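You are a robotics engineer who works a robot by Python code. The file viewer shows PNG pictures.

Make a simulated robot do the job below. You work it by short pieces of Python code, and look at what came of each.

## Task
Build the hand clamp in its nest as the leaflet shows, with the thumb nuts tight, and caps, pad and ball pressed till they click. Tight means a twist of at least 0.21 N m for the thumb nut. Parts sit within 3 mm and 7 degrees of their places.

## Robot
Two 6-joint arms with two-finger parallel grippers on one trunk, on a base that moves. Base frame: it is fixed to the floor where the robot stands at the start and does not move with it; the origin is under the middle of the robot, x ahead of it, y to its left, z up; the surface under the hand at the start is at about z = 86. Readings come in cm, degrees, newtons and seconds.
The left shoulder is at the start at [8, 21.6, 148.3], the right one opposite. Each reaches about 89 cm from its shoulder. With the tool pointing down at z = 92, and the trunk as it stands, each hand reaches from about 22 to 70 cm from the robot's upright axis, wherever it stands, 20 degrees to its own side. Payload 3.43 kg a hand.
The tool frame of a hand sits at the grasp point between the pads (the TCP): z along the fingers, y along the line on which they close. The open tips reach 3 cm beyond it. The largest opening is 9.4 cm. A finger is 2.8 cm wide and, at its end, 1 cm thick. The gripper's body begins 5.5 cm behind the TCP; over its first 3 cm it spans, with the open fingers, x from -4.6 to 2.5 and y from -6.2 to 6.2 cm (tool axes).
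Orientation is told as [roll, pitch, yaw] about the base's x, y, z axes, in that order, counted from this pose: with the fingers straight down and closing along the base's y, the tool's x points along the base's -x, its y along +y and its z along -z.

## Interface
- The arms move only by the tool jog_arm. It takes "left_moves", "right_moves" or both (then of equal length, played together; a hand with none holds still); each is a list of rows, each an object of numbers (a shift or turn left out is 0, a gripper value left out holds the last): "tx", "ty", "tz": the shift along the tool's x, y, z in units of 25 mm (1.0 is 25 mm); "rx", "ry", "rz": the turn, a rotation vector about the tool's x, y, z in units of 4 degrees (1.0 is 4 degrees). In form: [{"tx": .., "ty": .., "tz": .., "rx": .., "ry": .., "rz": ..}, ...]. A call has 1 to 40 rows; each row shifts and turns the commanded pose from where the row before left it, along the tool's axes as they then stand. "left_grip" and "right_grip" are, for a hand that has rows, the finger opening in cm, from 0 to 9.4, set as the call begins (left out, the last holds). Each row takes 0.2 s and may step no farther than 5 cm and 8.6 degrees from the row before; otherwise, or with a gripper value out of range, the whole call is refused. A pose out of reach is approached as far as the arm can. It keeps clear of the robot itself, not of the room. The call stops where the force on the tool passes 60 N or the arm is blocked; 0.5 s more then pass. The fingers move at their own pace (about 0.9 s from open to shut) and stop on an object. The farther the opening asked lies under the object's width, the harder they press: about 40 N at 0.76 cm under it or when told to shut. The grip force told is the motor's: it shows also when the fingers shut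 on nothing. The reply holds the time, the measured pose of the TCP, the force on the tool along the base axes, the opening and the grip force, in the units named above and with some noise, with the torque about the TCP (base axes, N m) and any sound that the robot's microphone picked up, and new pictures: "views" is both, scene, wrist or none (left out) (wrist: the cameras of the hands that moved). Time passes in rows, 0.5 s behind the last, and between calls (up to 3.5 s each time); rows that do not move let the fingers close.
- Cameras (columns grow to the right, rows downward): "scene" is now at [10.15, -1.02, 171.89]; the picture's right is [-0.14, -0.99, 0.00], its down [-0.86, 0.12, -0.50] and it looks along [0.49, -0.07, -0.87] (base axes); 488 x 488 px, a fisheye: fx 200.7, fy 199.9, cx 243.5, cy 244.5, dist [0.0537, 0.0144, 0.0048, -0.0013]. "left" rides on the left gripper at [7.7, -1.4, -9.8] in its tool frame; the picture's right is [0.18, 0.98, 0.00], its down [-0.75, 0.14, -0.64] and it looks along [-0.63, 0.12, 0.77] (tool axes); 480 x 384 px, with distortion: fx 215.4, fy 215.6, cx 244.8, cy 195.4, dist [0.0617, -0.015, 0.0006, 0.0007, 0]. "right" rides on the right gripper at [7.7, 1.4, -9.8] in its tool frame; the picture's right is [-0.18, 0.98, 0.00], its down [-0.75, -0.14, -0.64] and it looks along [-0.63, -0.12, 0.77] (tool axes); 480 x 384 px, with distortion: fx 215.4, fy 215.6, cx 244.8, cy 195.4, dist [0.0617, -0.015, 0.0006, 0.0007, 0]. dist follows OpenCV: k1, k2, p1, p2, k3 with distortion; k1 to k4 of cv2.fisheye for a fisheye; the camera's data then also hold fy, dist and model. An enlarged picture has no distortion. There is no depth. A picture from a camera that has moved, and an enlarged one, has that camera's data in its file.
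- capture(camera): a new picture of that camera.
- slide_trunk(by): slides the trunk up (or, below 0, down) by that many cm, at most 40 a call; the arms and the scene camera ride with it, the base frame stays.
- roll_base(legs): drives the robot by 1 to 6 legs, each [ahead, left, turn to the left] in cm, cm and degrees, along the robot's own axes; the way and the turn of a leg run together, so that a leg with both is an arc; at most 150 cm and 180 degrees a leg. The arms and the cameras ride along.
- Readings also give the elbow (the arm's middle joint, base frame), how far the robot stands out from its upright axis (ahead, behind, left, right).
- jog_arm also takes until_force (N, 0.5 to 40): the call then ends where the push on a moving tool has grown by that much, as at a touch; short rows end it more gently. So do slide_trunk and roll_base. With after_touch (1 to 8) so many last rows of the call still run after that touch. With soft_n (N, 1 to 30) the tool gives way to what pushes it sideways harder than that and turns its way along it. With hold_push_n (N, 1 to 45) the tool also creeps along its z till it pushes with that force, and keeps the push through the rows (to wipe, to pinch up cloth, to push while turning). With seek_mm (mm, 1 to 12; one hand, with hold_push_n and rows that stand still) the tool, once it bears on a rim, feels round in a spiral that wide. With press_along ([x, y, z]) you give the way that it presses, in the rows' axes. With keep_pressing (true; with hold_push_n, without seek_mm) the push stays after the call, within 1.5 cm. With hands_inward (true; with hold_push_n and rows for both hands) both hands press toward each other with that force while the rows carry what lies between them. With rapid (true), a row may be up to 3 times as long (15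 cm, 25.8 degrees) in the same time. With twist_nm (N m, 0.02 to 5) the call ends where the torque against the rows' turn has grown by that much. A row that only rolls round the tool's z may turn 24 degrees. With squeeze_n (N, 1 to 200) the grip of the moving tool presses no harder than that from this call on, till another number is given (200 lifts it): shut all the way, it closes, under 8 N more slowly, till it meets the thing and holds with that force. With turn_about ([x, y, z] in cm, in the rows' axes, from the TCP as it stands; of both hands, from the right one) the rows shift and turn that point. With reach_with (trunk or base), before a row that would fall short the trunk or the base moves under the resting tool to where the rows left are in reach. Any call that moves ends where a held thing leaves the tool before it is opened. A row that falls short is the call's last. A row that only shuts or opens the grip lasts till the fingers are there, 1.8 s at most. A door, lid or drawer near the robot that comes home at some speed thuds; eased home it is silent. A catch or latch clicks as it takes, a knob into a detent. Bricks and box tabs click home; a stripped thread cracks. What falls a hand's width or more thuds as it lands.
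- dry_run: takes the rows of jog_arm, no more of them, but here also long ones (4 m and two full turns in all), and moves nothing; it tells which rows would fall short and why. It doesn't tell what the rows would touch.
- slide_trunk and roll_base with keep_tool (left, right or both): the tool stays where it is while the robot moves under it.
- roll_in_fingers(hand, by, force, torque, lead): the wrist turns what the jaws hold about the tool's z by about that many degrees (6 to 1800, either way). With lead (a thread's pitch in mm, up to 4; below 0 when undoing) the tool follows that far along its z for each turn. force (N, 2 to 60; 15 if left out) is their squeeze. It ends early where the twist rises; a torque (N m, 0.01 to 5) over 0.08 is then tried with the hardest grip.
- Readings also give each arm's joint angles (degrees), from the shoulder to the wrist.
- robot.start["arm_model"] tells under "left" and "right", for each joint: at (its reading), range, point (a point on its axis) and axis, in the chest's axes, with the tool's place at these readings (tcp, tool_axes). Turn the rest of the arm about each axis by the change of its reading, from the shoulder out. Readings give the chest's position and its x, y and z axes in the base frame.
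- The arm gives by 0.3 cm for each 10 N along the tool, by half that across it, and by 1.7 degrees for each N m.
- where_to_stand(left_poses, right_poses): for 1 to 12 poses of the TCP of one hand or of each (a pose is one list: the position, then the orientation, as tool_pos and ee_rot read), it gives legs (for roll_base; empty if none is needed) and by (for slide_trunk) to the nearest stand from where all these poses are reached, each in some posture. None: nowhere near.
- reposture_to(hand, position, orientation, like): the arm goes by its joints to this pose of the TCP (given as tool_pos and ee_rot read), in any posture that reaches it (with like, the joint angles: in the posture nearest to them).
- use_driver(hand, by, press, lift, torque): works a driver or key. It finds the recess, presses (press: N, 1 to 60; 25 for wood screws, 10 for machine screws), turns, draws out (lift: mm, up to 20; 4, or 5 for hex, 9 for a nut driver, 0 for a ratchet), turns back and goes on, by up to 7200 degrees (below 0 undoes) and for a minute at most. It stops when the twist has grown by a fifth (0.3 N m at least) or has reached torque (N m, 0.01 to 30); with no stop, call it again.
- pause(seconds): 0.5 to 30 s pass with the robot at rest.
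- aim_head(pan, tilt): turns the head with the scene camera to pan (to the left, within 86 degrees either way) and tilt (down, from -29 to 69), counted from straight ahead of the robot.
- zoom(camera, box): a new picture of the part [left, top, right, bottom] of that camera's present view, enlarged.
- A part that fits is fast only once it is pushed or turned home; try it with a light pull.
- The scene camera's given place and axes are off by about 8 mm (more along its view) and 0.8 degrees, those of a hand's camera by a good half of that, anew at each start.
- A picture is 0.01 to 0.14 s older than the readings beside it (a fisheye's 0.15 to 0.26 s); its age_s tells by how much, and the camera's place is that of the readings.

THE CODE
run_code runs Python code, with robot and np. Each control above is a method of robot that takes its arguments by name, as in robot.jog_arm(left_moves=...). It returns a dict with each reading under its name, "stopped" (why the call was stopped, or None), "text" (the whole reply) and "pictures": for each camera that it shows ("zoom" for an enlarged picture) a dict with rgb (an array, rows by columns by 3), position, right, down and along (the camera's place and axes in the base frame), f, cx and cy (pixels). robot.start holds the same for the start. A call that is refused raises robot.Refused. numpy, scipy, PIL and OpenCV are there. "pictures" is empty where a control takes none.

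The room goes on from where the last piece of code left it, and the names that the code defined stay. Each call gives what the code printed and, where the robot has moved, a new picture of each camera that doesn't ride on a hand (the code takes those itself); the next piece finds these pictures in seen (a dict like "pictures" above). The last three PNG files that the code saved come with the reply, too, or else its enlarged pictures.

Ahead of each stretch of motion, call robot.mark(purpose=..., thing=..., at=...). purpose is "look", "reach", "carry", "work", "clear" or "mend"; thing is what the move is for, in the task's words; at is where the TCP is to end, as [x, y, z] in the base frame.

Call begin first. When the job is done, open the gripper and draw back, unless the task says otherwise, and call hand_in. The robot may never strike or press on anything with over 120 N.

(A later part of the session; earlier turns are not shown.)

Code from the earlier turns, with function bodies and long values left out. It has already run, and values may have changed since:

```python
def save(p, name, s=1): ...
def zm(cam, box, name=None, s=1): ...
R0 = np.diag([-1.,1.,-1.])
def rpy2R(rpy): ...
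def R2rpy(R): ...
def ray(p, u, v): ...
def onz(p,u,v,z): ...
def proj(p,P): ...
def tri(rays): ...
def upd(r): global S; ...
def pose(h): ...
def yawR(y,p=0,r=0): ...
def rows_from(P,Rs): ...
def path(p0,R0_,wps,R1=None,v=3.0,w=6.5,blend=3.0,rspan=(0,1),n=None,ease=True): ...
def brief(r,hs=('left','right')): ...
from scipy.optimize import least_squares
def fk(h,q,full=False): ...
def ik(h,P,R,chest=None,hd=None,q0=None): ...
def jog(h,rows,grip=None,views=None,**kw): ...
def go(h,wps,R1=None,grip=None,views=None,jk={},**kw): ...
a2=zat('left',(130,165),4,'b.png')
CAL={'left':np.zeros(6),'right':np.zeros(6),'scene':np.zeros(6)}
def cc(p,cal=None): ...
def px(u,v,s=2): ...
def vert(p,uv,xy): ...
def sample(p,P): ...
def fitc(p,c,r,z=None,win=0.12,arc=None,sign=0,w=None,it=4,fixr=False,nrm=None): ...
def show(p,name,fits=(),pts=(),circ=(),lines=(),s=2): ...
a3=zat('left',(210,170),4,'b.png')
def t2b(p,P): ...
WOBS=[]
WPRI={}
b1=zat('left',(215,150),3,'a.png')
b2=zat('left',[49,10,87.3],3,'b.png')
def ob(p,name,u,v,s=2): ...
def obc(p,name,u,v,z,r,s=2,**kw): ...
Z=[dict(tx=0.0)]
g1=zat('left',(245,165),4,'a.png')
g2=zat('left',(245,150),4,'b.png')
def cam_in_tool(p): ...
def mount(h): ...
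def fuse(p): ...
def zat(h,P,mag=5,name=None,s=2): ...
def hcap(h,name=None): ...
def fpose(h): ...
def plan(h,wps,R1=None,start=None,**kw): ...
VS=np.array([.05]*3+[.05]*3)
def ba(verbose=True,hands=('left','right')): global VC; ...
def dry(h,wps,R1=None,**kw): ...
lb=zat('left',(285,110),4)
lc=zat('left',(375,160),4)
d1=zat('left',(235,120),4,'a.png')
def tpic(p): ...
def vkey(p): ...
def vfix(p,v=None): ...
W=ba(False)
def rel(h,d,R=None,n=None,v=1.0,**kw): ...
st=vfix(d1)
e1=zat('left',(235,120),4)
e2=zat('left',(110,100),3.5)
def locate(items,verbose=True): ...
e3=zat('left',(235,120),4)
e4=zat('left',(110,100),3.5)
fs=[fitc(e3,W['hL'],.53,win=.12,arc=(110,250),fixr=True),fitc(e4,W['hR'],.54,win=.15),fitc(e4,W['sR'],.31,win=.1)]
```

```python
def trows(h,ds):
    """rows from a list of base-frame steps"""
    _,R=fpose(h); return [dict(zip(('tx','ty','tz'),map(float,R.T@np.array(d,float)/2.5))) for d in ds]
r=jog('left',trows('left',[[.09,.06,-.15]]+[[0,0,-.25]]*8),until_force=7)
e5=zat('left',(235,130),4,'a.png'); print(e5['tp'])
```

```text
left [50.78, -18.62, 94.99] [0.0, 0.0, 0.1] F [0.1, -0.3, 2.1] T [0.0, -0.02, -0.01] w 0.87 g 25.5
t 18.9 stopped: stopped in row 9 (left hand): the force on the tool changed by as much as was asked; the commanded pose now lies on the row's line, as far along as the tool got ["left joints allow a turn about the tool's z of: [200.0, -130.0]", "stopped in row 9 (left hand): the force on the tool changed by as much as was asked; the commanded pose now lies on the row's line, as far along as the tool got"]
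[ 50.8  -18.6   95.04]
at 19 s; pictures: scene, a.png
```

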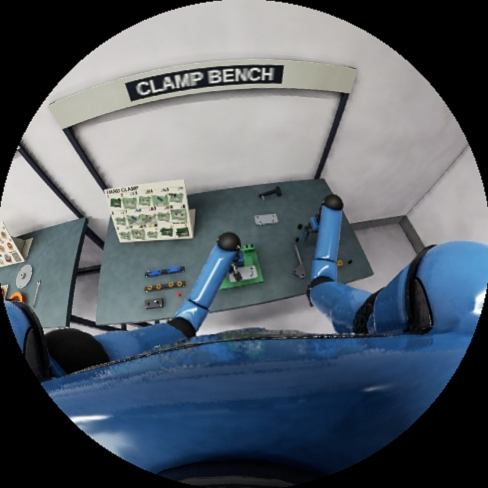

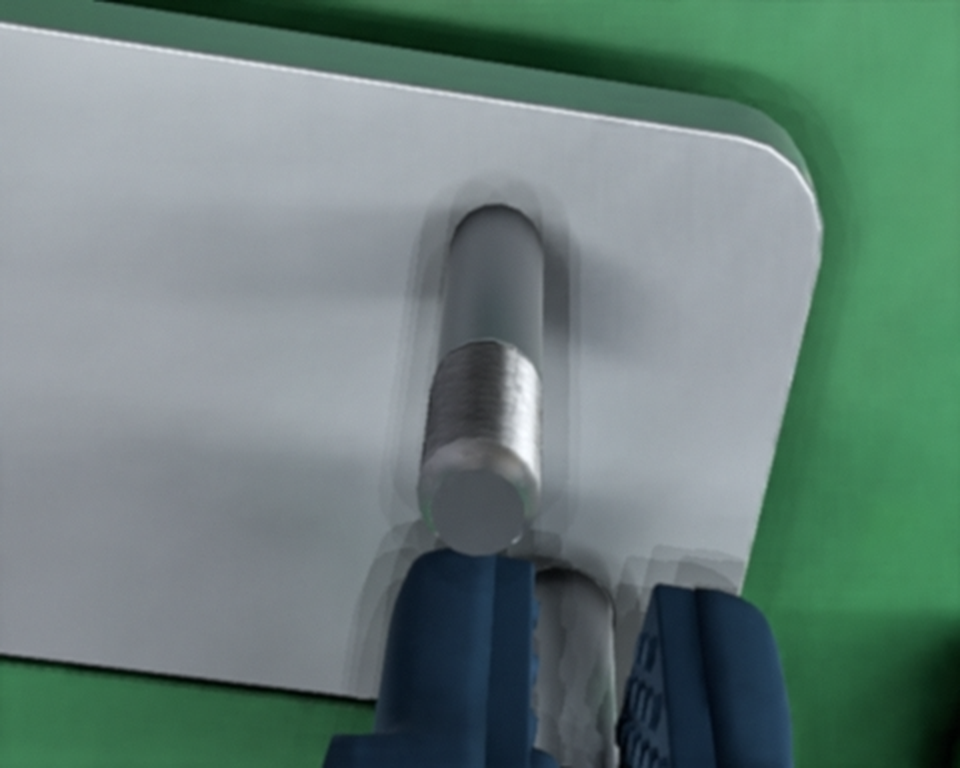

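```python
robot.mark(purpose='clear',thing='first pivot pin',at=[50.8,-18.6,99])
r=jog('left',Z,grip=3.0)
robot.mark(purpose='reach',thing='second pivot pin',at=[41.3,15.9,92.3])
p,R=fpose('left')
r=go('left',[[p[0],p[1],99.6],[42.5,12,99.3],[41.3,15.9,94.4]],yawR(0),v=4.2,blend=3.5)
def chk_holder():
    q=zat('left',(235,140),3)
    fs=[fitc(q,W['rv1'],.34,win=.3),fitc(q,W['rv2'],.34,win=.3)]
    v=locate([(q,f['uv'],W[n]) for f,n in zip(fs,('rv1','rv2'))]); qq=vfix(q,v); print('tcp',q['tp'],'->',qq['tp']); return q,qq,fs
q,qq,fs=chk_holder()
upd(robot.pause(seconds=0.5))
q,qq,fs=chk_holder(); show(q,'a.png',fs)
zat('scene',[51,-22,91],8,'b.png');
```

```text
left [50.79, -18.61, 94.94] [0.0, 0.0, 0.1] F [-0.1, 0.7, 0.7] T [0.0, 0.0, 0.01] w 2.95 g 0.0
t 19.6 stopped: None ["left joints allow a turn about the tool's z of: [200.0, -130.0]"]
left [41.34, 15.6, 94.41] [-0.4, 0.1, -0.5] F [0.1, 0.5, -0.1] T [0.0, -0.01, -0.02] w 2.95 g 0.0
t 22.9 stopped: None ["left joints allow a turn about the tool's z of: [140.0, -190.0]"]
view corr [-0.1   0.43  0.01 -0.03 -0.03  0.04] res 0.4413312809301395
tcp [41.39 15.59 94.44] -> [41.75 15.55 94.71]
view corr [-0.11  0.47  0.02 -0.03 -0.04  0.04] res 0.475945197294366
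tcp [41.44 15.6  94.44] -> [41.83 15.55 94.73]
at 23 s; pictures: scene, a.png, b.png
```

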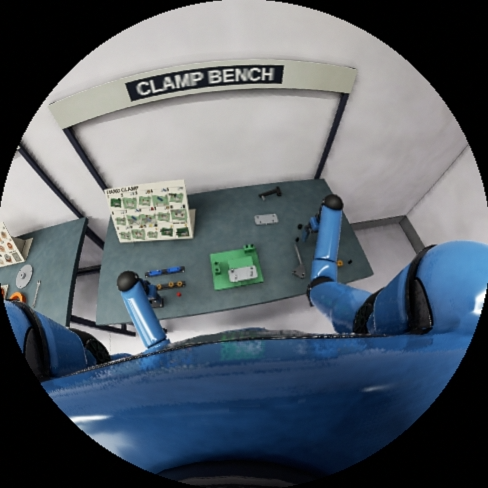

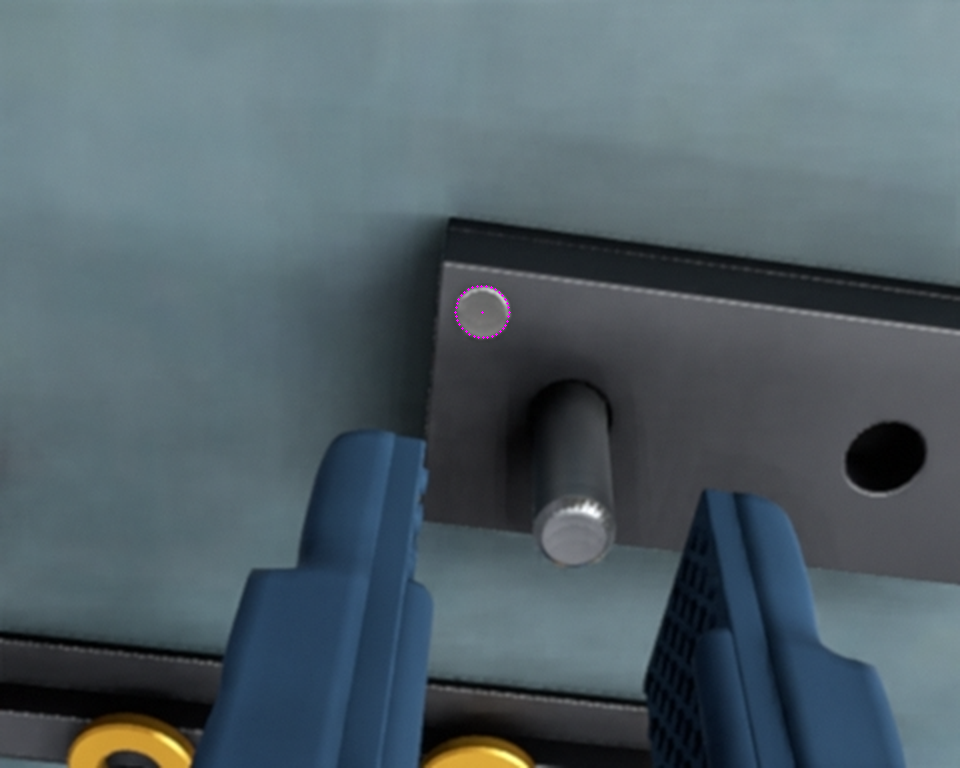

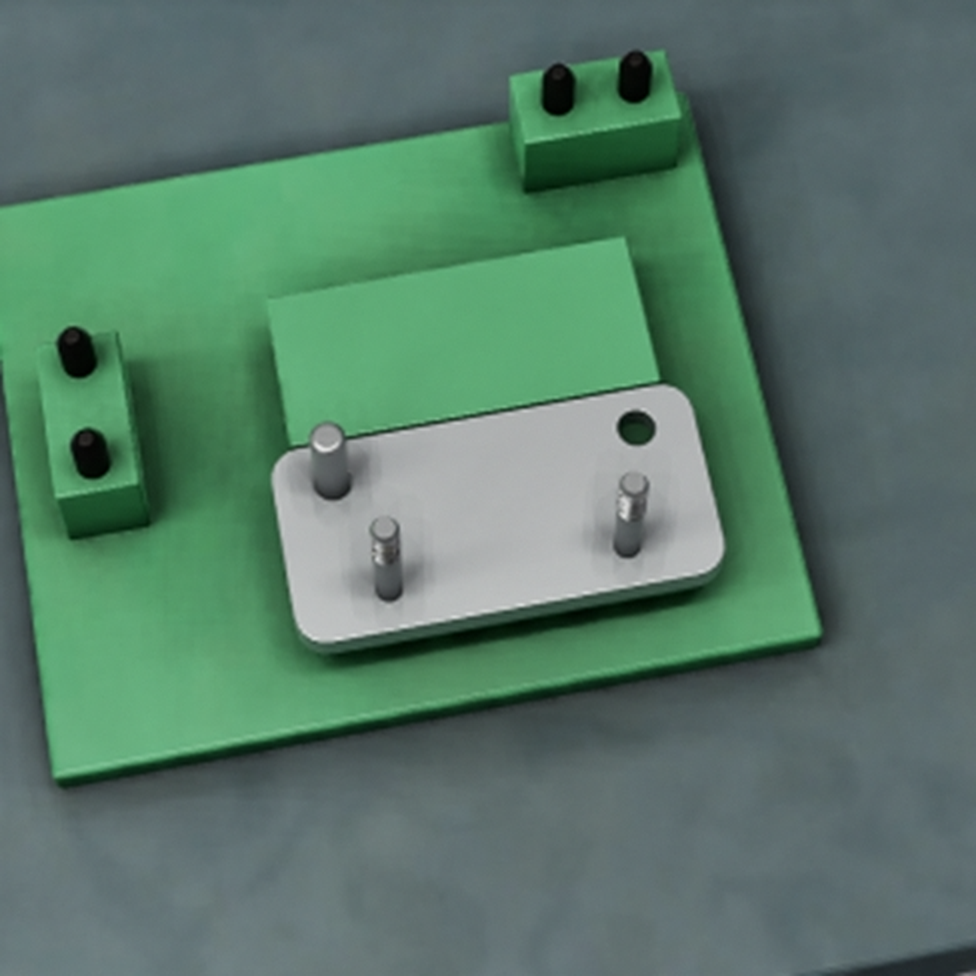

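```python
RC={'left':yawR(0),'right':yawR(0.2)}   # commanded orientations, kept so that joint play isn't chased
def plan(h,wps,R1=None,start=None,**kw):
    p=start if start is not None else fpose(h)[0]
    P,Rs=path(p,RC[h],wps,R1,**kw); return rows_from(P,Rs)
def go(h,wps,R1=None,grip=None,views=None,jk={},**kw):
    r=jog(h,plan(h,wps,R1,**kw),grip,views,**jk)
    if R1 is not None: RC[h]=R1
    return r
def trows(h,ds): return [dict(zip(('tx','ty','tz'),map(float,RC[h].T@np.array(d,float)/2.5))) for d in ds]
f=fitc(q,W['rv1'],.34,win=.2); print(f['c'],W['rv1']); off=f['c']-W['rv1']
r=go('left',[[41.3,15.88,93.6],[41.3,15.88,92.3]],start=q['tp']-off,v=1.0,blend=.5)
q=zat('left',(235,140),3); f=fitc(q,W['rv1'],.34,win=.2); off=f['c']-W['rv1']; print(off,q['tp']-off)
r=jog('left',Z,grip=0.0)
q=zat('left',(235,140),3,'a.png'); f=fitc(q,W['rv1'],.34,win=.2); off=f['c']-W['rv1']; print(off,q['tp']-off); pin2_in=W['p2']-(q['tp']-off); print(pin2_in)
```

```text
[40.05 14.52 87.64] [40.05 14.46 87.64]
left [41.43, 15.96, 92.14] [-0.4, 0.2, -0.5] F [-0.5, 0.7, 0.0] T [-0.04, -0.01, -0.02] w 2.95 g 0.1
t 24.2 stopped: None ["left joints allow a turn about the tool's z of: [140.0, -190.0]"]
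[ 0.01 -0.02  0.  ] [41.36 16.   92.1 ]
left [41.38, 15.95, 92.18] [-0.4, 0.2, -0.5] F [0.4, -0.4, 0.9] T [0.0, 0.0, 0.03] w 0.85 g 23.3
t 25.6 stopped: None ["left joints allow a turn about the tool's z of: [140.0, -190.0]"]
[-0.01 -0.03  0.  ] [41.33 15.99 92.14]
[ 0.01 -0.1  -1.41]
at 26 s; pictures: scene, a.png
```

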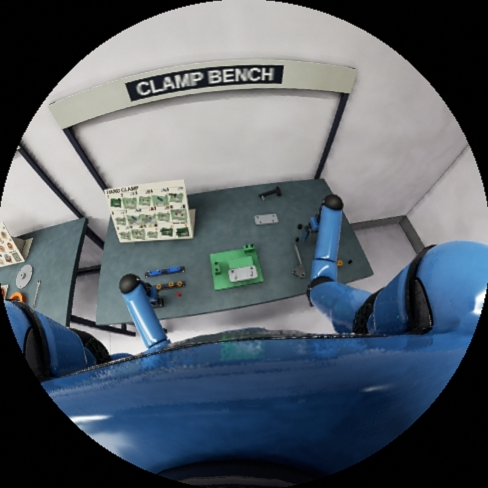

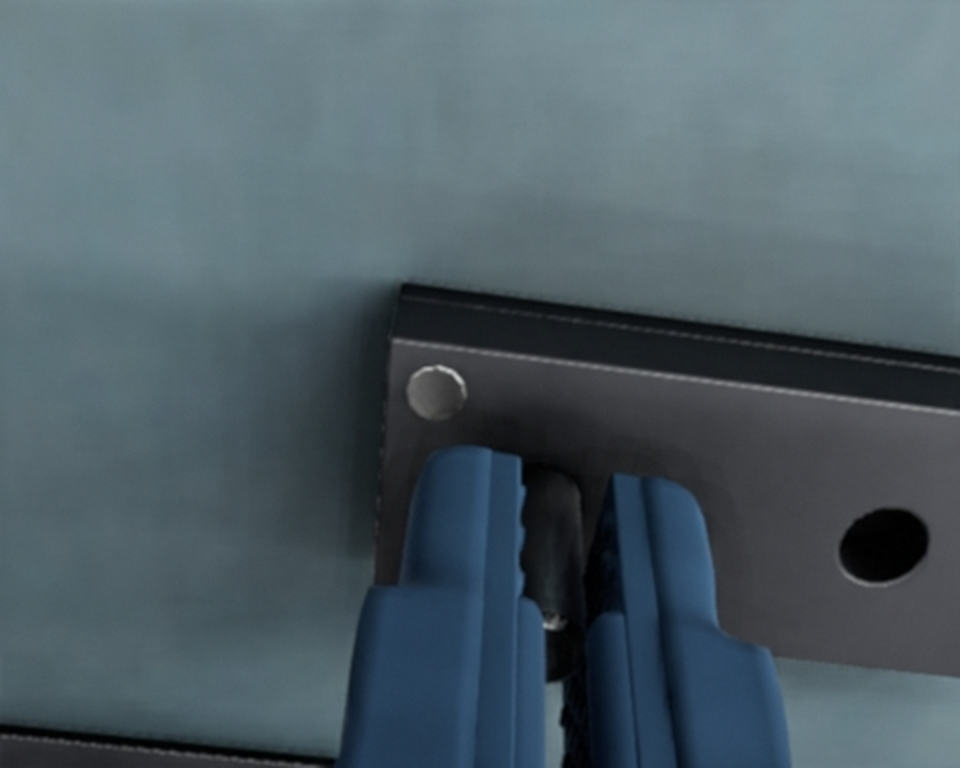

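```python
robot.mark(purpose='carry',thing='second pivot pin',at=[51.2,-27.37,94.9])
p,_=fpose('left')
r=go('left',[[p[0],p[1],98.5],[52,-10,100.6],[52,-25.5,100.8],[51.22,-27.37,96.7]],v=4.2,blend=3.5)
def pin_in_hand(q,z,x0=0.1):
    f=fitc(tpic(q),[x0,0,z],0.5,arc=(115,220),fixr=True,win=0.2); return f
q=zat('left',(240,125),4); fp=pin_in_hand(q,-5.65,0.0); print('pin',fp['c'],fp['rms'])
fh=fitc(q,W['hR'],.535,win=.15,arc=(100,260),fixr=True); fs_=fitc(q,W['sR'],.3,win=.08,fixr=True)
print(fh['c'],fh['rms'],fs_['c'],fs_['rms']); pin=q['tp']+q['tR']@R0@fp['c']; print('pin at',pin,'d',fh['c']-pin)
show(q,'a.png',[fh,fs_],circ=[(pin,.5)]);
```

```text
left [51.05, -27.05, 96.7] [-0.3, 0.2, -0.5] F [0.5, 0.6, 0.8] T [-0.01, -0.02, 0.0] w 0.84 g 23.9
t 29.3 stopped: None ["left joints allow a turn about the tool's z of: [210.0, -130.0]"]
pin [ 0.04 -0.03 -5.65] 0.0043202127346353425
[ 51.22 -27.42  90.29] 0.0046381447635637785 [ 47.81 -26.57  94.95] 0.009757239627147335
pin at [ 50.98 -27.16  91.09] d [ 0.25 -0.26 -0.81]
at 29 s; pictures: scene, a.png
```

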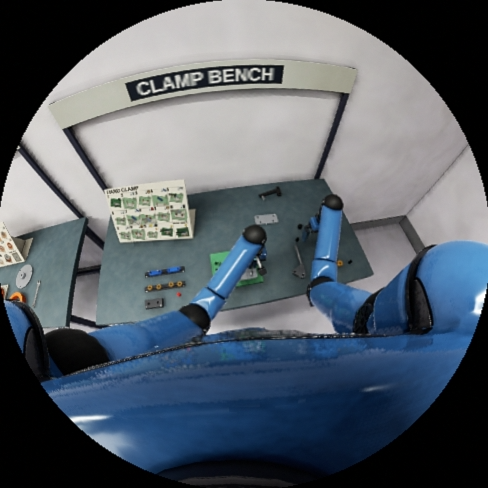

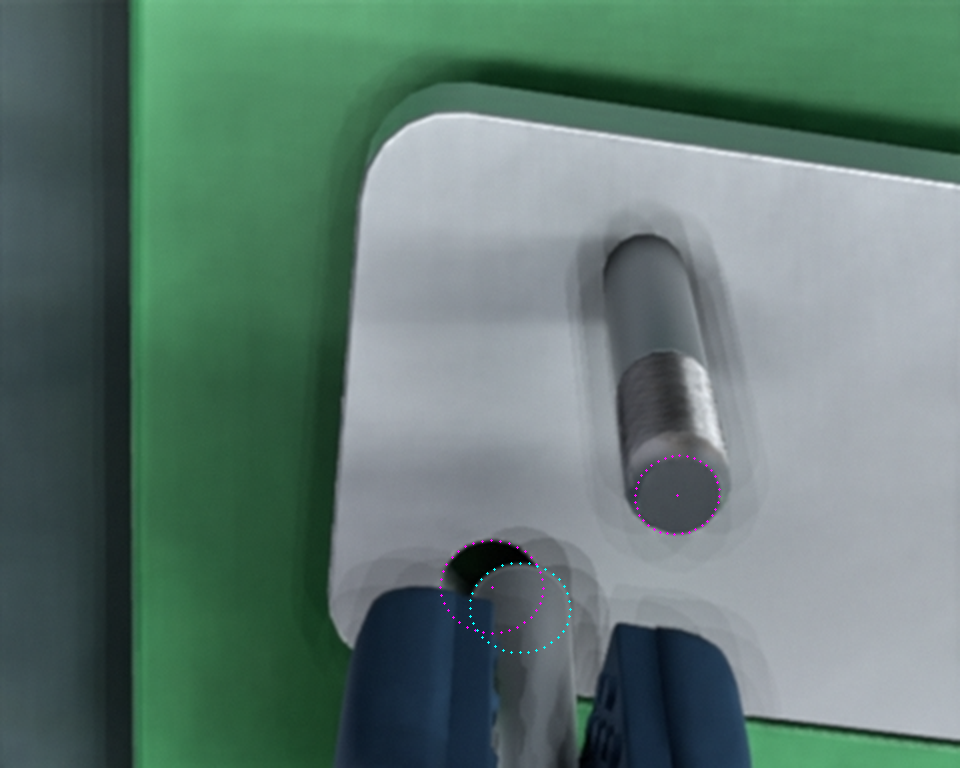

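```python
r=jog('left',trows('left',[[.125,-.13,-.22]]*2))
q=zat('left',(240,125),4); fs_=fitc(q,W['sR'],.3,win=.08,fixr=True); hole=W['hR']+(fs_['c']-W['sR'])+np.array([0,0,0])
pin=q['tp']+q['tR']@R0@fp['c']; d=hole-pin; print('pin at',pin,'d',d,fs_['rms']); show(q,'a.png',[fs_],circ=[(pin,.5)])
if np.hypot(d[0],d[1])<0.2:
    r=jog('left',trows('left',[[d[0]*.6,d[1]*.6,-.15]]+[[0,0,-.25]]*8),until_force=7)
    q=zat('left',(235,130),4,'b.png'); print(q['tp'])
```

```text
left [51.29, -27.43, 96.4] [-0.3, 0.2, -0.5] F [0.0, 0.3, -0.9] T [0.0, 0.0, 0.01] w 0.84 g 23.9
t 30.2 stopped: None ["left joints allow a turn about the tool's z of: [210.0, -130.0]"]
pin at [ 51.34 -27.45  90.79] d [-0.04  0.02 -0.5 ] 0.009969994427531936
left [51.33, -27.45, 94.84] [-0.2, 0.0, -0.5] F [0.0, 0.5, 1.1] T [0.05, 0.0, -0.01] w 0.84 g 23.8
t 32.5 stopped: stopped in row 9 (left hand): the force on the tool changed by as much as was asked; the commanded pose now lies on the row's line, as far along as the tool got ["left joints allow a turn about the tool's z of: [210.0, -130.0]", "stopped in row 9 (left hand): the force on the tool changed by as much as was asked; the commanded pose now lies on the row's line, as far along as the tool got"]
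[ 51.33 -27.38  94.89]
at 33 s; pictures: scene, a.png, b.png
```

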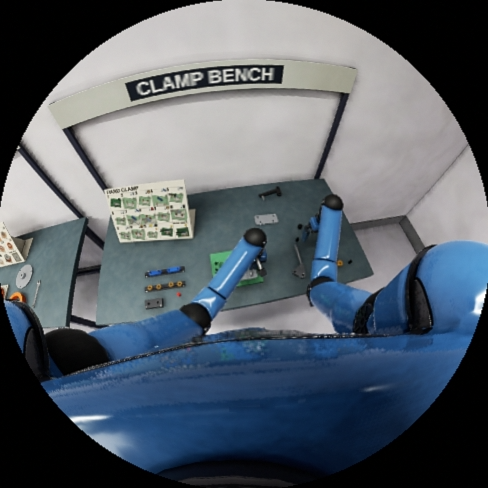

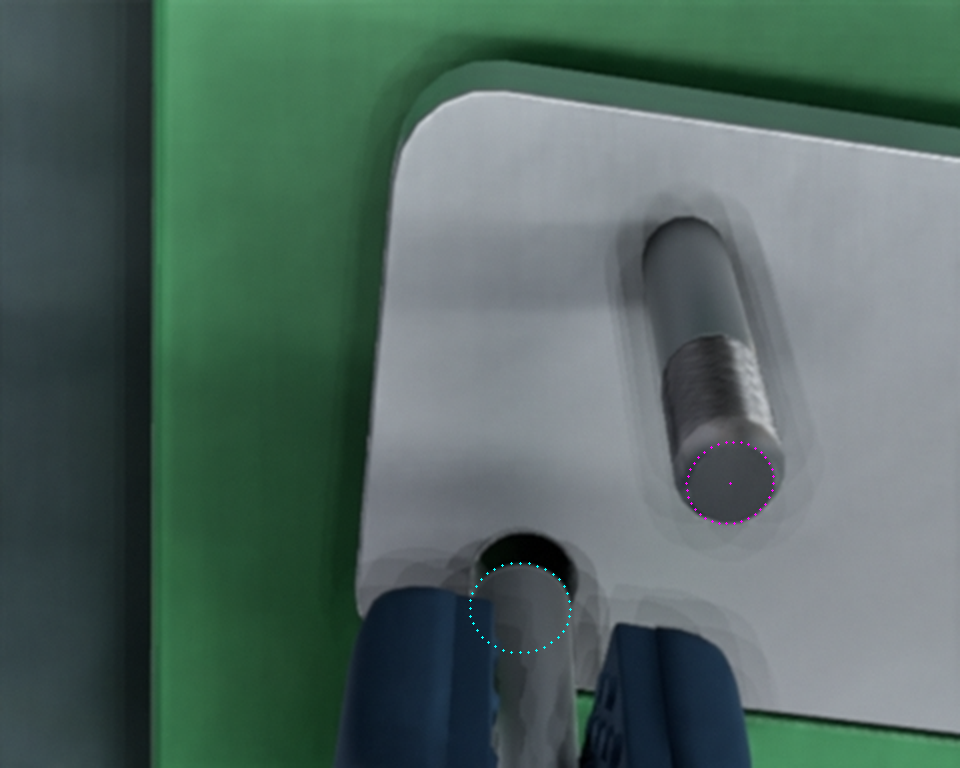

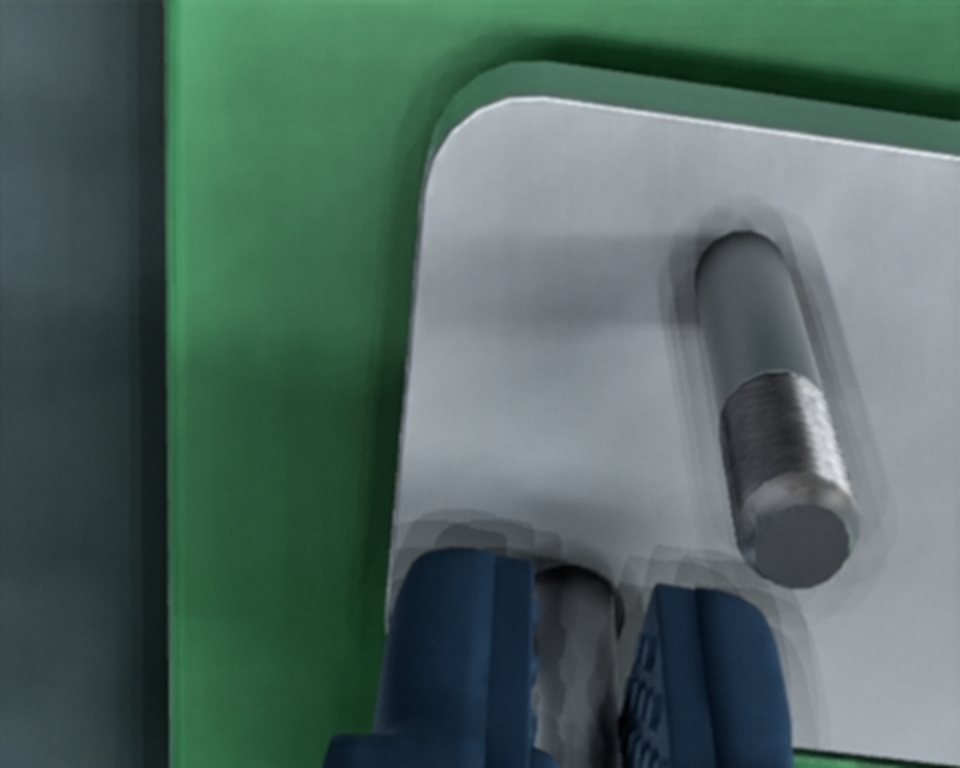

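```python
def addc(p,name,u,v,z,r,**kw):
    f=obc(p,name,u,v,z,r,**kw); print(name,f['c'],round(f['r'],3),round(f['rms'],3)); return f
# washers: far edge of the top face and hole; use the outer rim on the side facing away from the camera
def washer(p,u,v,z=87.3,c=None):
    q=cc(p); c=onz(q,*px(u,v),z) if c is None else np.array(c,float); a=np.degrees(np.arctan2(*(c-q['position'])[1::-1]))
    f1=fitc(p,c,1.1,arc=(a-75,a+75),win=.15,w=(1,0.3,-1.3),sign=-1); f2=fitc(p,c,.55,arc=(a+110,a+250),win=.12,w=(1,0.3,-1.3),sign=1)
    X=np.r_[f1['pts'],f2['pts']][:,:2]; k=np.r_[np.zeros(len(f1['pts'])),np.ones(len(f2['pts']))].astype(int)
    s=least_squares(lambda x:np.hypot(X[:,0]-x[0],X[:,1]-x[1])-x[2:][k],[c[0],c[1],1.1,.55],loss='cauchy',f_scale=.012)
    c=np.r_[s.x[:2],c[2]]; return dict(c=c,r=s.x[2],r2=s.x[3],rms=float(np.median(np.abs(s.fun))),uv=proj(q,c)[0],e=f1['e'])
F={}
for p,n,u,v in ((lb,'w4',357,508),(lb,'w3',641,571),(lc,'w2',366,212),(lc,'w1',653,268),(a2,'w4',234,324),(a2,'w3',528,377),(a3,'w2',313,369),(b2,'w4',192,397),(b2,'w3',468,438)):
    f=washer(vfix(p),u,v); F.setdefault(id(p),[]).append(f); print(n,f['c'],round(f['r'],3),round(f['r2'],3),round(f['rms'],3))
    if n!='w1': WOBS.append((p,tuple(f['uv']),n))
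    else: w1=f['c']
W=ba(); print({k:W[k] for k in ('w2','w3','w4','r2','r6','hL','hR')})
show(vfix(lb),'a.png',F[id(lb)]); show(vfix(lc),'b.png',F[id(lc)]);
```

```text
w4 [49.32  5.71 87.3 ] 1.099 0.535 0.003
w3 [49.46  9.75 87.3 ] 1.088 0.539 0.003
w2 [48.89 15.72 87.3 ] 1.083 0.545 0.003
w1 [48.89 20.14 87.3 ] 1.083 0.538 0.003
w4 [49.38  5.6  87.3 ] 1.087 0.55 0.003
w3 [49.51  9.67 87.3 ] 1.093 0.54 0.003
w2 [48.93 15.68 87.3 ] 1.09 0.543 0.004
w4 [49.44  5.56 87.3 ] 1.078 0.561 0.005
w3 [49.58  9.63 87.3 ] 1.065 0.57 0.005
cal L [-0.02 -0.51 -0.31  0.29 -0.12 -0.02] sd [0.03 0.07 0.09 0.24 0.12 0.07]
cal R [ 0.   -0.1   0.06  0.3   0.22 -0.34] sd [0.04 0.07 0.08 0.24 0.14 0.11]
g [ 1.41  0.1   2.99  2.52 -6.43  2.14  3.9 ]
worst [('tip', 'left', 0.074), ('tip', 'right', 0.065), ('cap1', 'left', 0.048), ('tip', 'right', 0.046), ('r2', 'left', 0.041), ('p2', 'left', 0.038)]
view corr max [0.06 0.05 0.03 0.06 0.04 0.16]
{'w2': array([48.86, 15.69, 87.37]), 'w3': array([49.41,  9.72, 87.43]), 'w4': array([49.26,  5.7 , 87.45]), 'r2': array([48.96,  3.18, 87.01]), 'r6': array([48.09, 23.17, 86.87]), 'hL': array([ 50.87, -18.72,  90.25]), 'hR': array([ 51.23, -27.38,  90.29])}
at 33 s; pictures: a.png, b.png
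```

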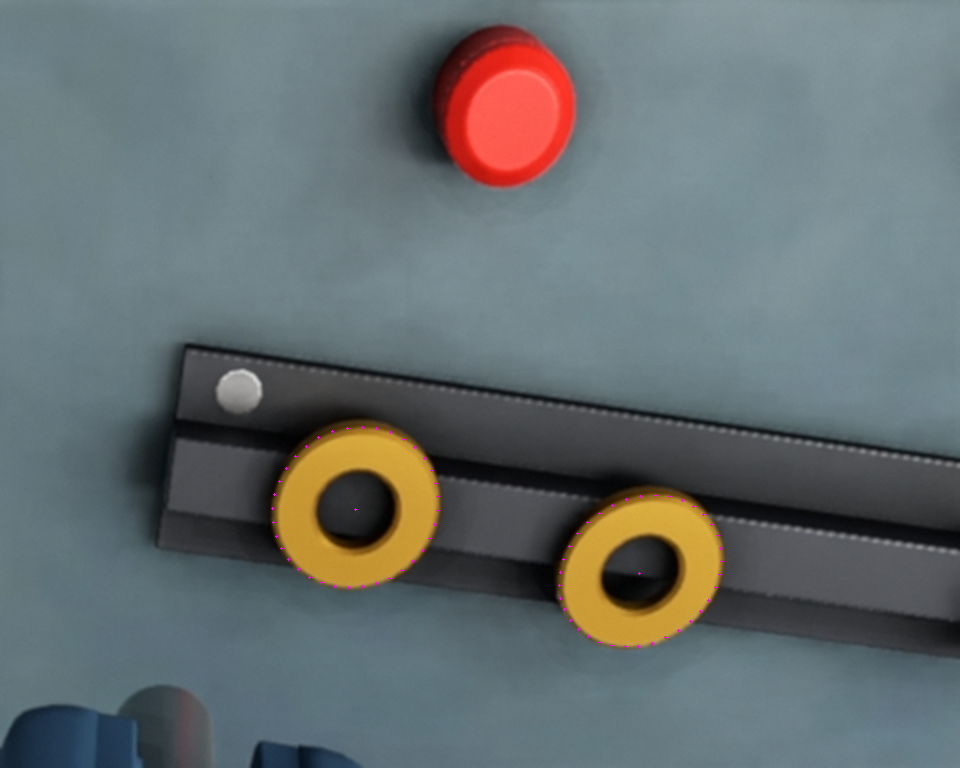

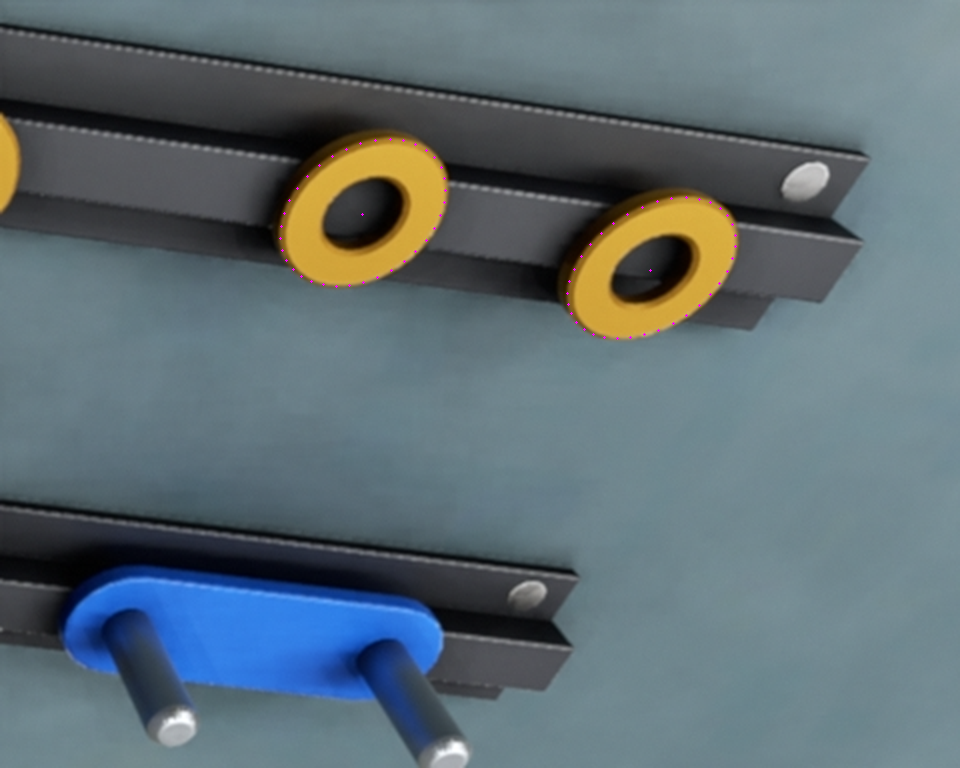

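```python
robot.mark(purpose='clear',thing='second pivot pin',at=[51.3,-27.4,99.5])
r=jog('left',Z,grip=3.6)
w1=onz(vfix(cc(lc,np.zeros(6))) if False else cc(vfix(lc)),*F[id(lc)][1]['uv'],87.35); print(w1)
robot.mark(purpose='reach',thing='first washer',at=[w1[0],w1[1],89.6])
p,R=fpose('left'); RC['left']=rpy2R([-0.3,0.15,-0.5])
r=go('left',[[p[0],p[1],99.8],[w1[0]+.5,w1[1]-5,98],[w1[0],w1[1],92.3]],yawR(90),v=4.2,w=8,blend=3.5,rspan=(.08,.92))
h1=hcap('left','a.png')
h2=zat('left',(240,130),3.5,'b.png'); h3=zat('left',(140,120),3); h4=zat('left',(350,130),3,'c.png')
```

```text
left [51.17, -27.56, 94.83] [-0.2, -0.1, -0.5] F [-1.4, 0.5, 0.3] T [-0.01, 0.02, -0.01] w 3.57 g 0.1
t 33.3 stopped: None ["left joints allow a turn about the tool's z of: [210.0, -130.0]"]
[48.87 20.11 87.35]
left [48.73, 20.19, 92.27] [-0.3, -0.1, 90.2] F [0.9, -0.2, -0.8] T [0.01, 0.01, -0.02] w 3.57 g 0.0
t 37.5 stopped: None ["left joints allow a turn about the tool's z of: [230.0, -100.0]"]
at 38 s; pictures: scene, a.png, b.png, c.png
```

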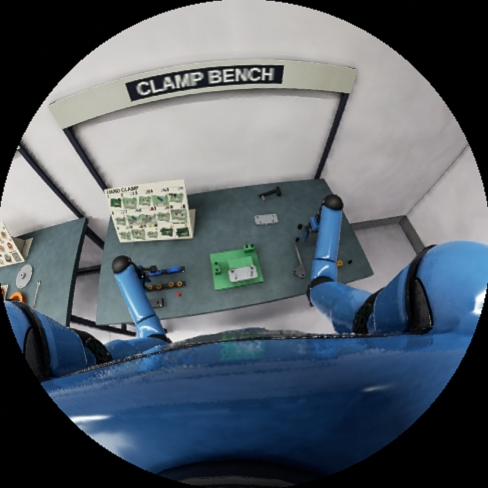

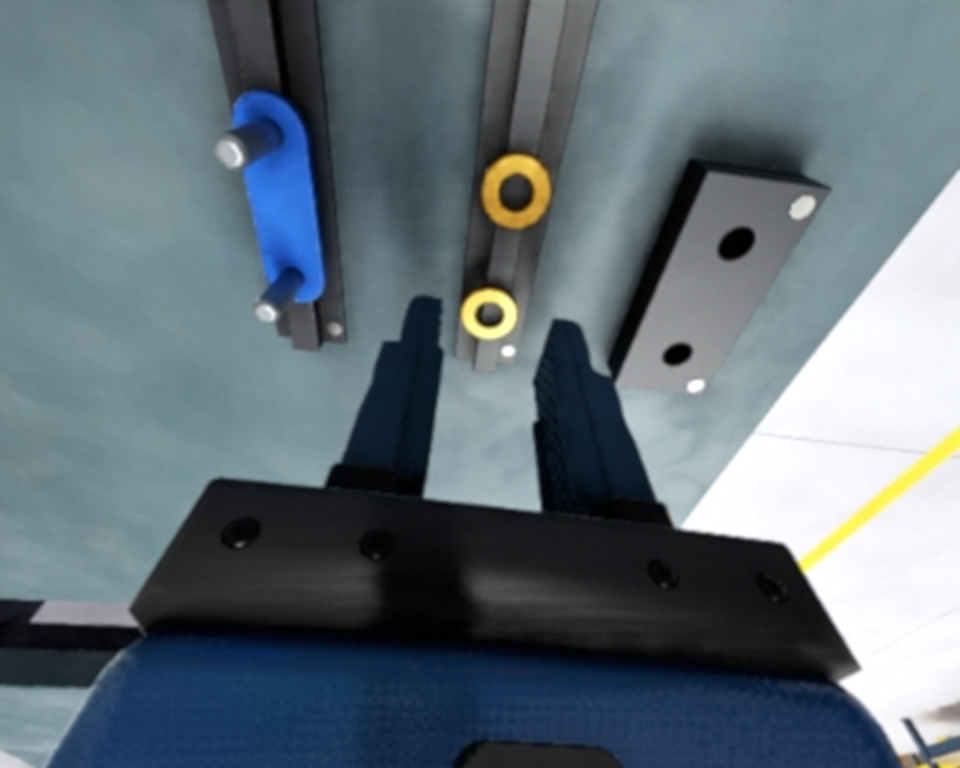

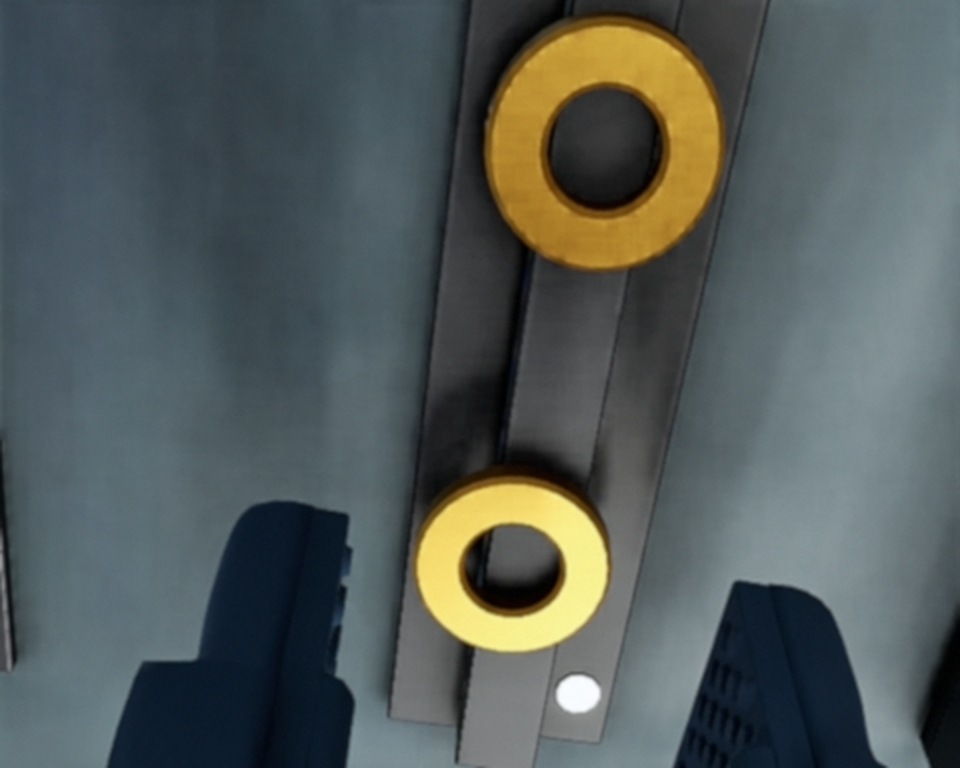

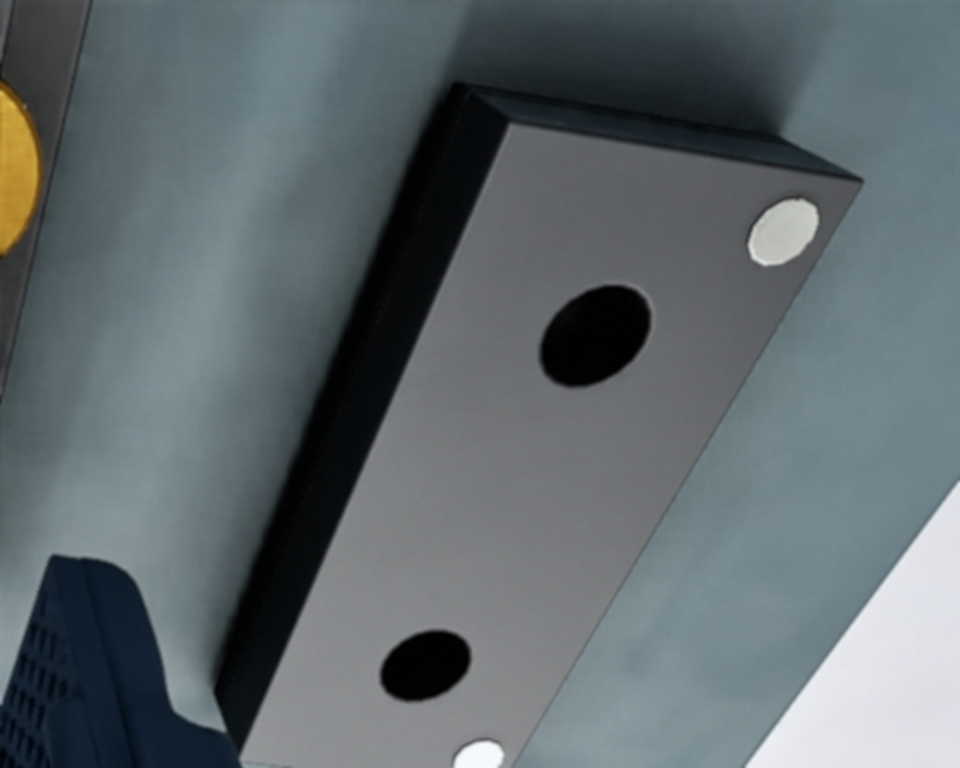

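```python
fa_=washer(h2,512,563,87.35); fb_=washer(h2,604,146,87.35); print(fa_['c'],fa_['r'],fb_['c'],fb_['r'])
WOBS.append((h2,tuple(fa_['uv']),'w1')); WOBS.append((h2,tuple(fb_['uv']),'w2')); WOBS.append((lc,tuple(F[id(lc)][1]['uv']),'w1'))
ob(h2,'r5',602,742); ob(h4,'ht1',863,179); ob(h4,'ht3',511,122); addc(h4,'rv1',784,231,87.65,.34)
W=ba(); print({k:W[k] for k in ('w1','w2','w3','w4','r2','r6','r1','r5','hL','hR','sL','sR')})
print(h2['tp'],vfix(h2)['tp']); save(h3,'a.png',2)
```

```text
[48.85 20.16 87.35] 1.0932650197643805 [48.84 15.7  87.35] 1.1028823246771762
rv1 [40.03 14.5  87.65] 0.335 0.002
cal L [-0.04 -0.49 -0.31  0.38 -0.03  0.01] sd [0.03 0.07 0.07 0.2  0.1  0.07]
cal R [ 0.02 -0.08  0.06  0.4   0.17 -0.37] sd [0.04 0.07 0.07 0.23 0.14 0.11]
g [ 1.41  0.1   3.    2.47 -6.41  2.15  3.93]
worst [('tip', 'left', 0.074), ('tip', 'right', 0.063), ('cap1', 'left', 0.047), ('tip', 'right', 0.044), ('p2', 'left', 0.04), ('r2', 'left', 0.039)]
view corr max [0.05 0.05 0.05 0.06 0.02 0.17]
{'w1': array([48.85, 20.16, 87.34]), 'w2': array([48.84, 15.7 , 87.39]), 'w3': array([49.38,  9.74, 87.44]), 'w4': array([49.25,  5.72, 87.45]), 'r2': array([48.94,  3.2 , 87.01]), 'r6': array([48.05, 23.17, 86.92]), 'r1': array([48.01,  3.18, 86.21]), 'r5': array([47.12, 23.12, 86.13]), 'hL': array([ 50.86, -18.72,  90.25]), 'hR': array([ 51.22, -27.37,  90.27]), 'sL': array([ 47.55, -19.83,  94.9 ]), 'sR': array([ 47.82, -26.52,  94.94])}
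[48.74 20.21 92.28] [48.75 20.21 92.28]
at 38 s; pictures: a.png
```

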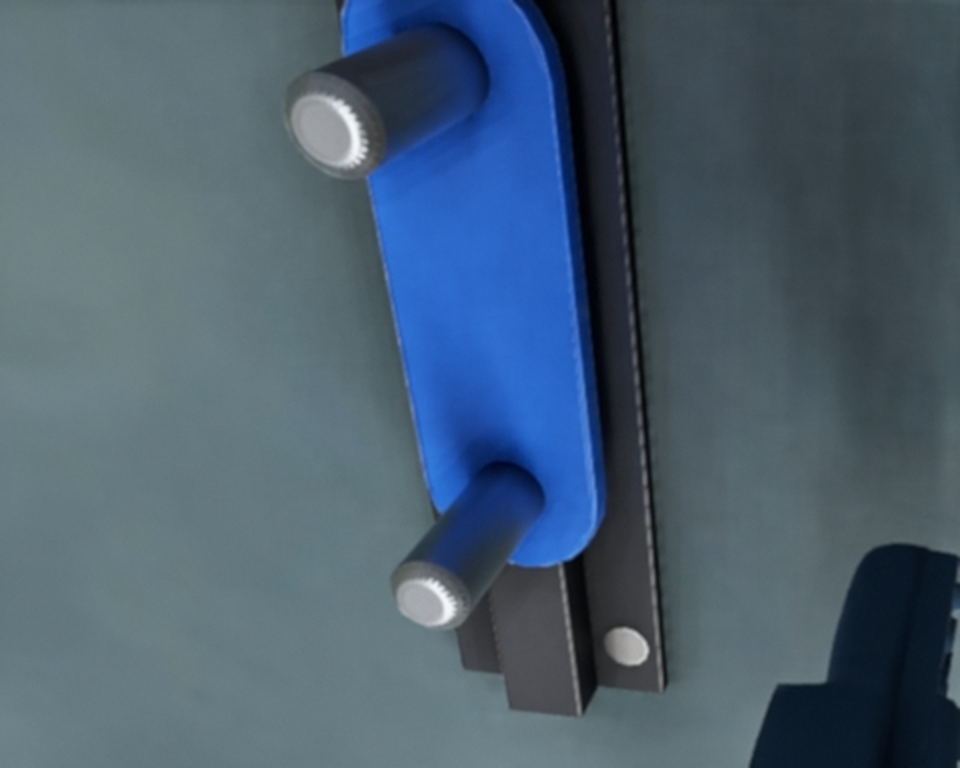

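```python
r=go('left',[[48.85,20.16,89.55]],start=vfix(h2)['tp'],v=1.0)
q=zat('left',(245,175),4); f=washer(q,0,0,c=W['w1']); print(f['c'],q['tp'],f['c']-q['tp'])
r=jog('left',Z,grip=0.0,squeeze_n=15)
q=zat('left',(245,175),4,'a.png')
def washer_in_hand(q,z):
    t=tpic(q); f=fitc(t,[0,0,z],.55,arc=(115,245),win=.3,w=(1,0.3,-1.3),sign=1,fixr=True)
    f1=fitc(t,f['c'],1.1,arc=(-50,60),win=.1,w=(1,0.3,-1.3),sign=-1,fixr=True); print('washer in hand',f['c'],round(f['rms'],3),f1['c'],round(f1['rms'],3)); return f,f1
zw=87.35-q['tp'][2]; f,f1=washer_in_hand(q,zw); show(tpic(q),'a.png',[f,f1]);
```

```text
left [48.83, 20.18, 89.68] [-0.2, -0.1, 90.2] F [0.3, 0.2, -0.4] T [-0.02, -0.01, 0.0] w 3.57 g 0.1
t 38.6 stopped: None ["left joints allow a turn about the tool's z of: [230.0, -100.0]"]
[48.84 20.15 87.34] [48.77 20.14 89.71] [ 0.08  0.02 -2.37]
left [48.8, 20.19, 89.65] [-0.2, -0.1, 90.2] F [0.7, 0.1, 0.5] T [0.02, -0.01, 0.04] w 2.13 g 11.9
t 40.7 stopped: None ["left joints allow a turn about the tool's z of: [230.0, -100.0]"]
washer in hand [-0.02 -0.01 -2.32] 0.0 [-0.02 -0.02 -2.32] 0.004
at 41 s; pictures: scene, a.png
```

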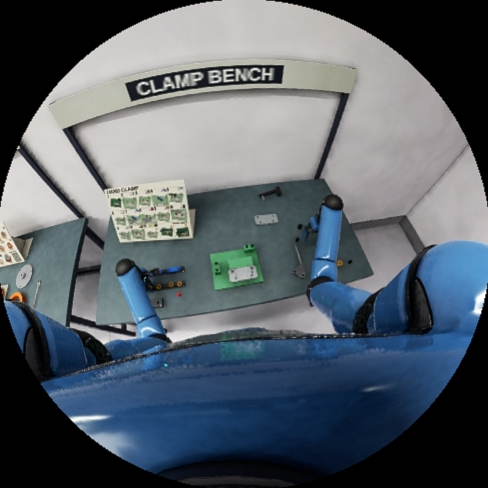

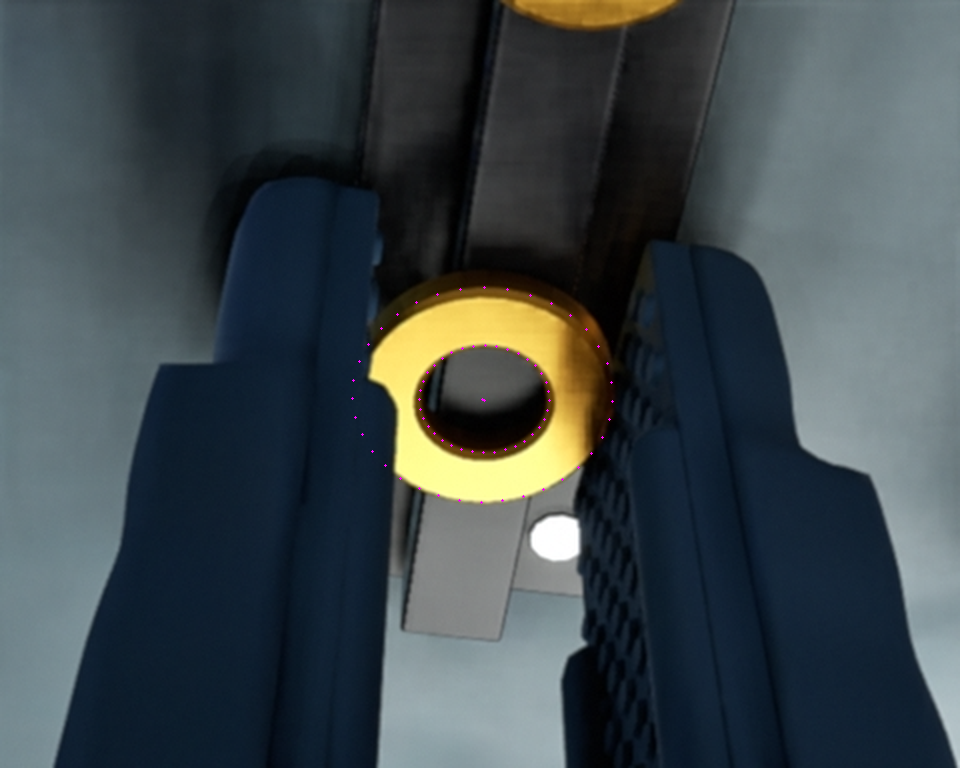

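```python
robot.mark(purpose='carry',thing='first washer',at=[51.22,-27.37,93.4])
p,_=fpose('left')
r=go('left',[[p[0],p[1],96],[51,-8,99.6],[51.3,-27.37,99.3]],yawR(20),v=4.2,w=8,blend=4,rspan=(.05,.95))
i1=zat('left',(240,140),4,'a.png'); i2=zat('left',W['hL']+[-1.5,0,3.5],3.5,'b.png'); i3=zat('left',[62,-27,91],3.5,'c.png')
f,f1=washer_in_hand(i1,zw)
```

```text
left [51.39, -27.33, 99.16] [0.1, -0.4, 20.2] F [0.1, -0.4, 0.5] T [0.0, 0.02, 0.02] w 2.13 g 12.1
t 45.3 stopped: None ["left joints allow a turn about the tool's z of: [230.0, -110.0]"]
washer in hand [-0.03 -0.01 -2.32] 0.0 [-0.05 -0.04 -2.32] 0.019
at 45 s; pictures: scene, a.png, b.png, c.png
```

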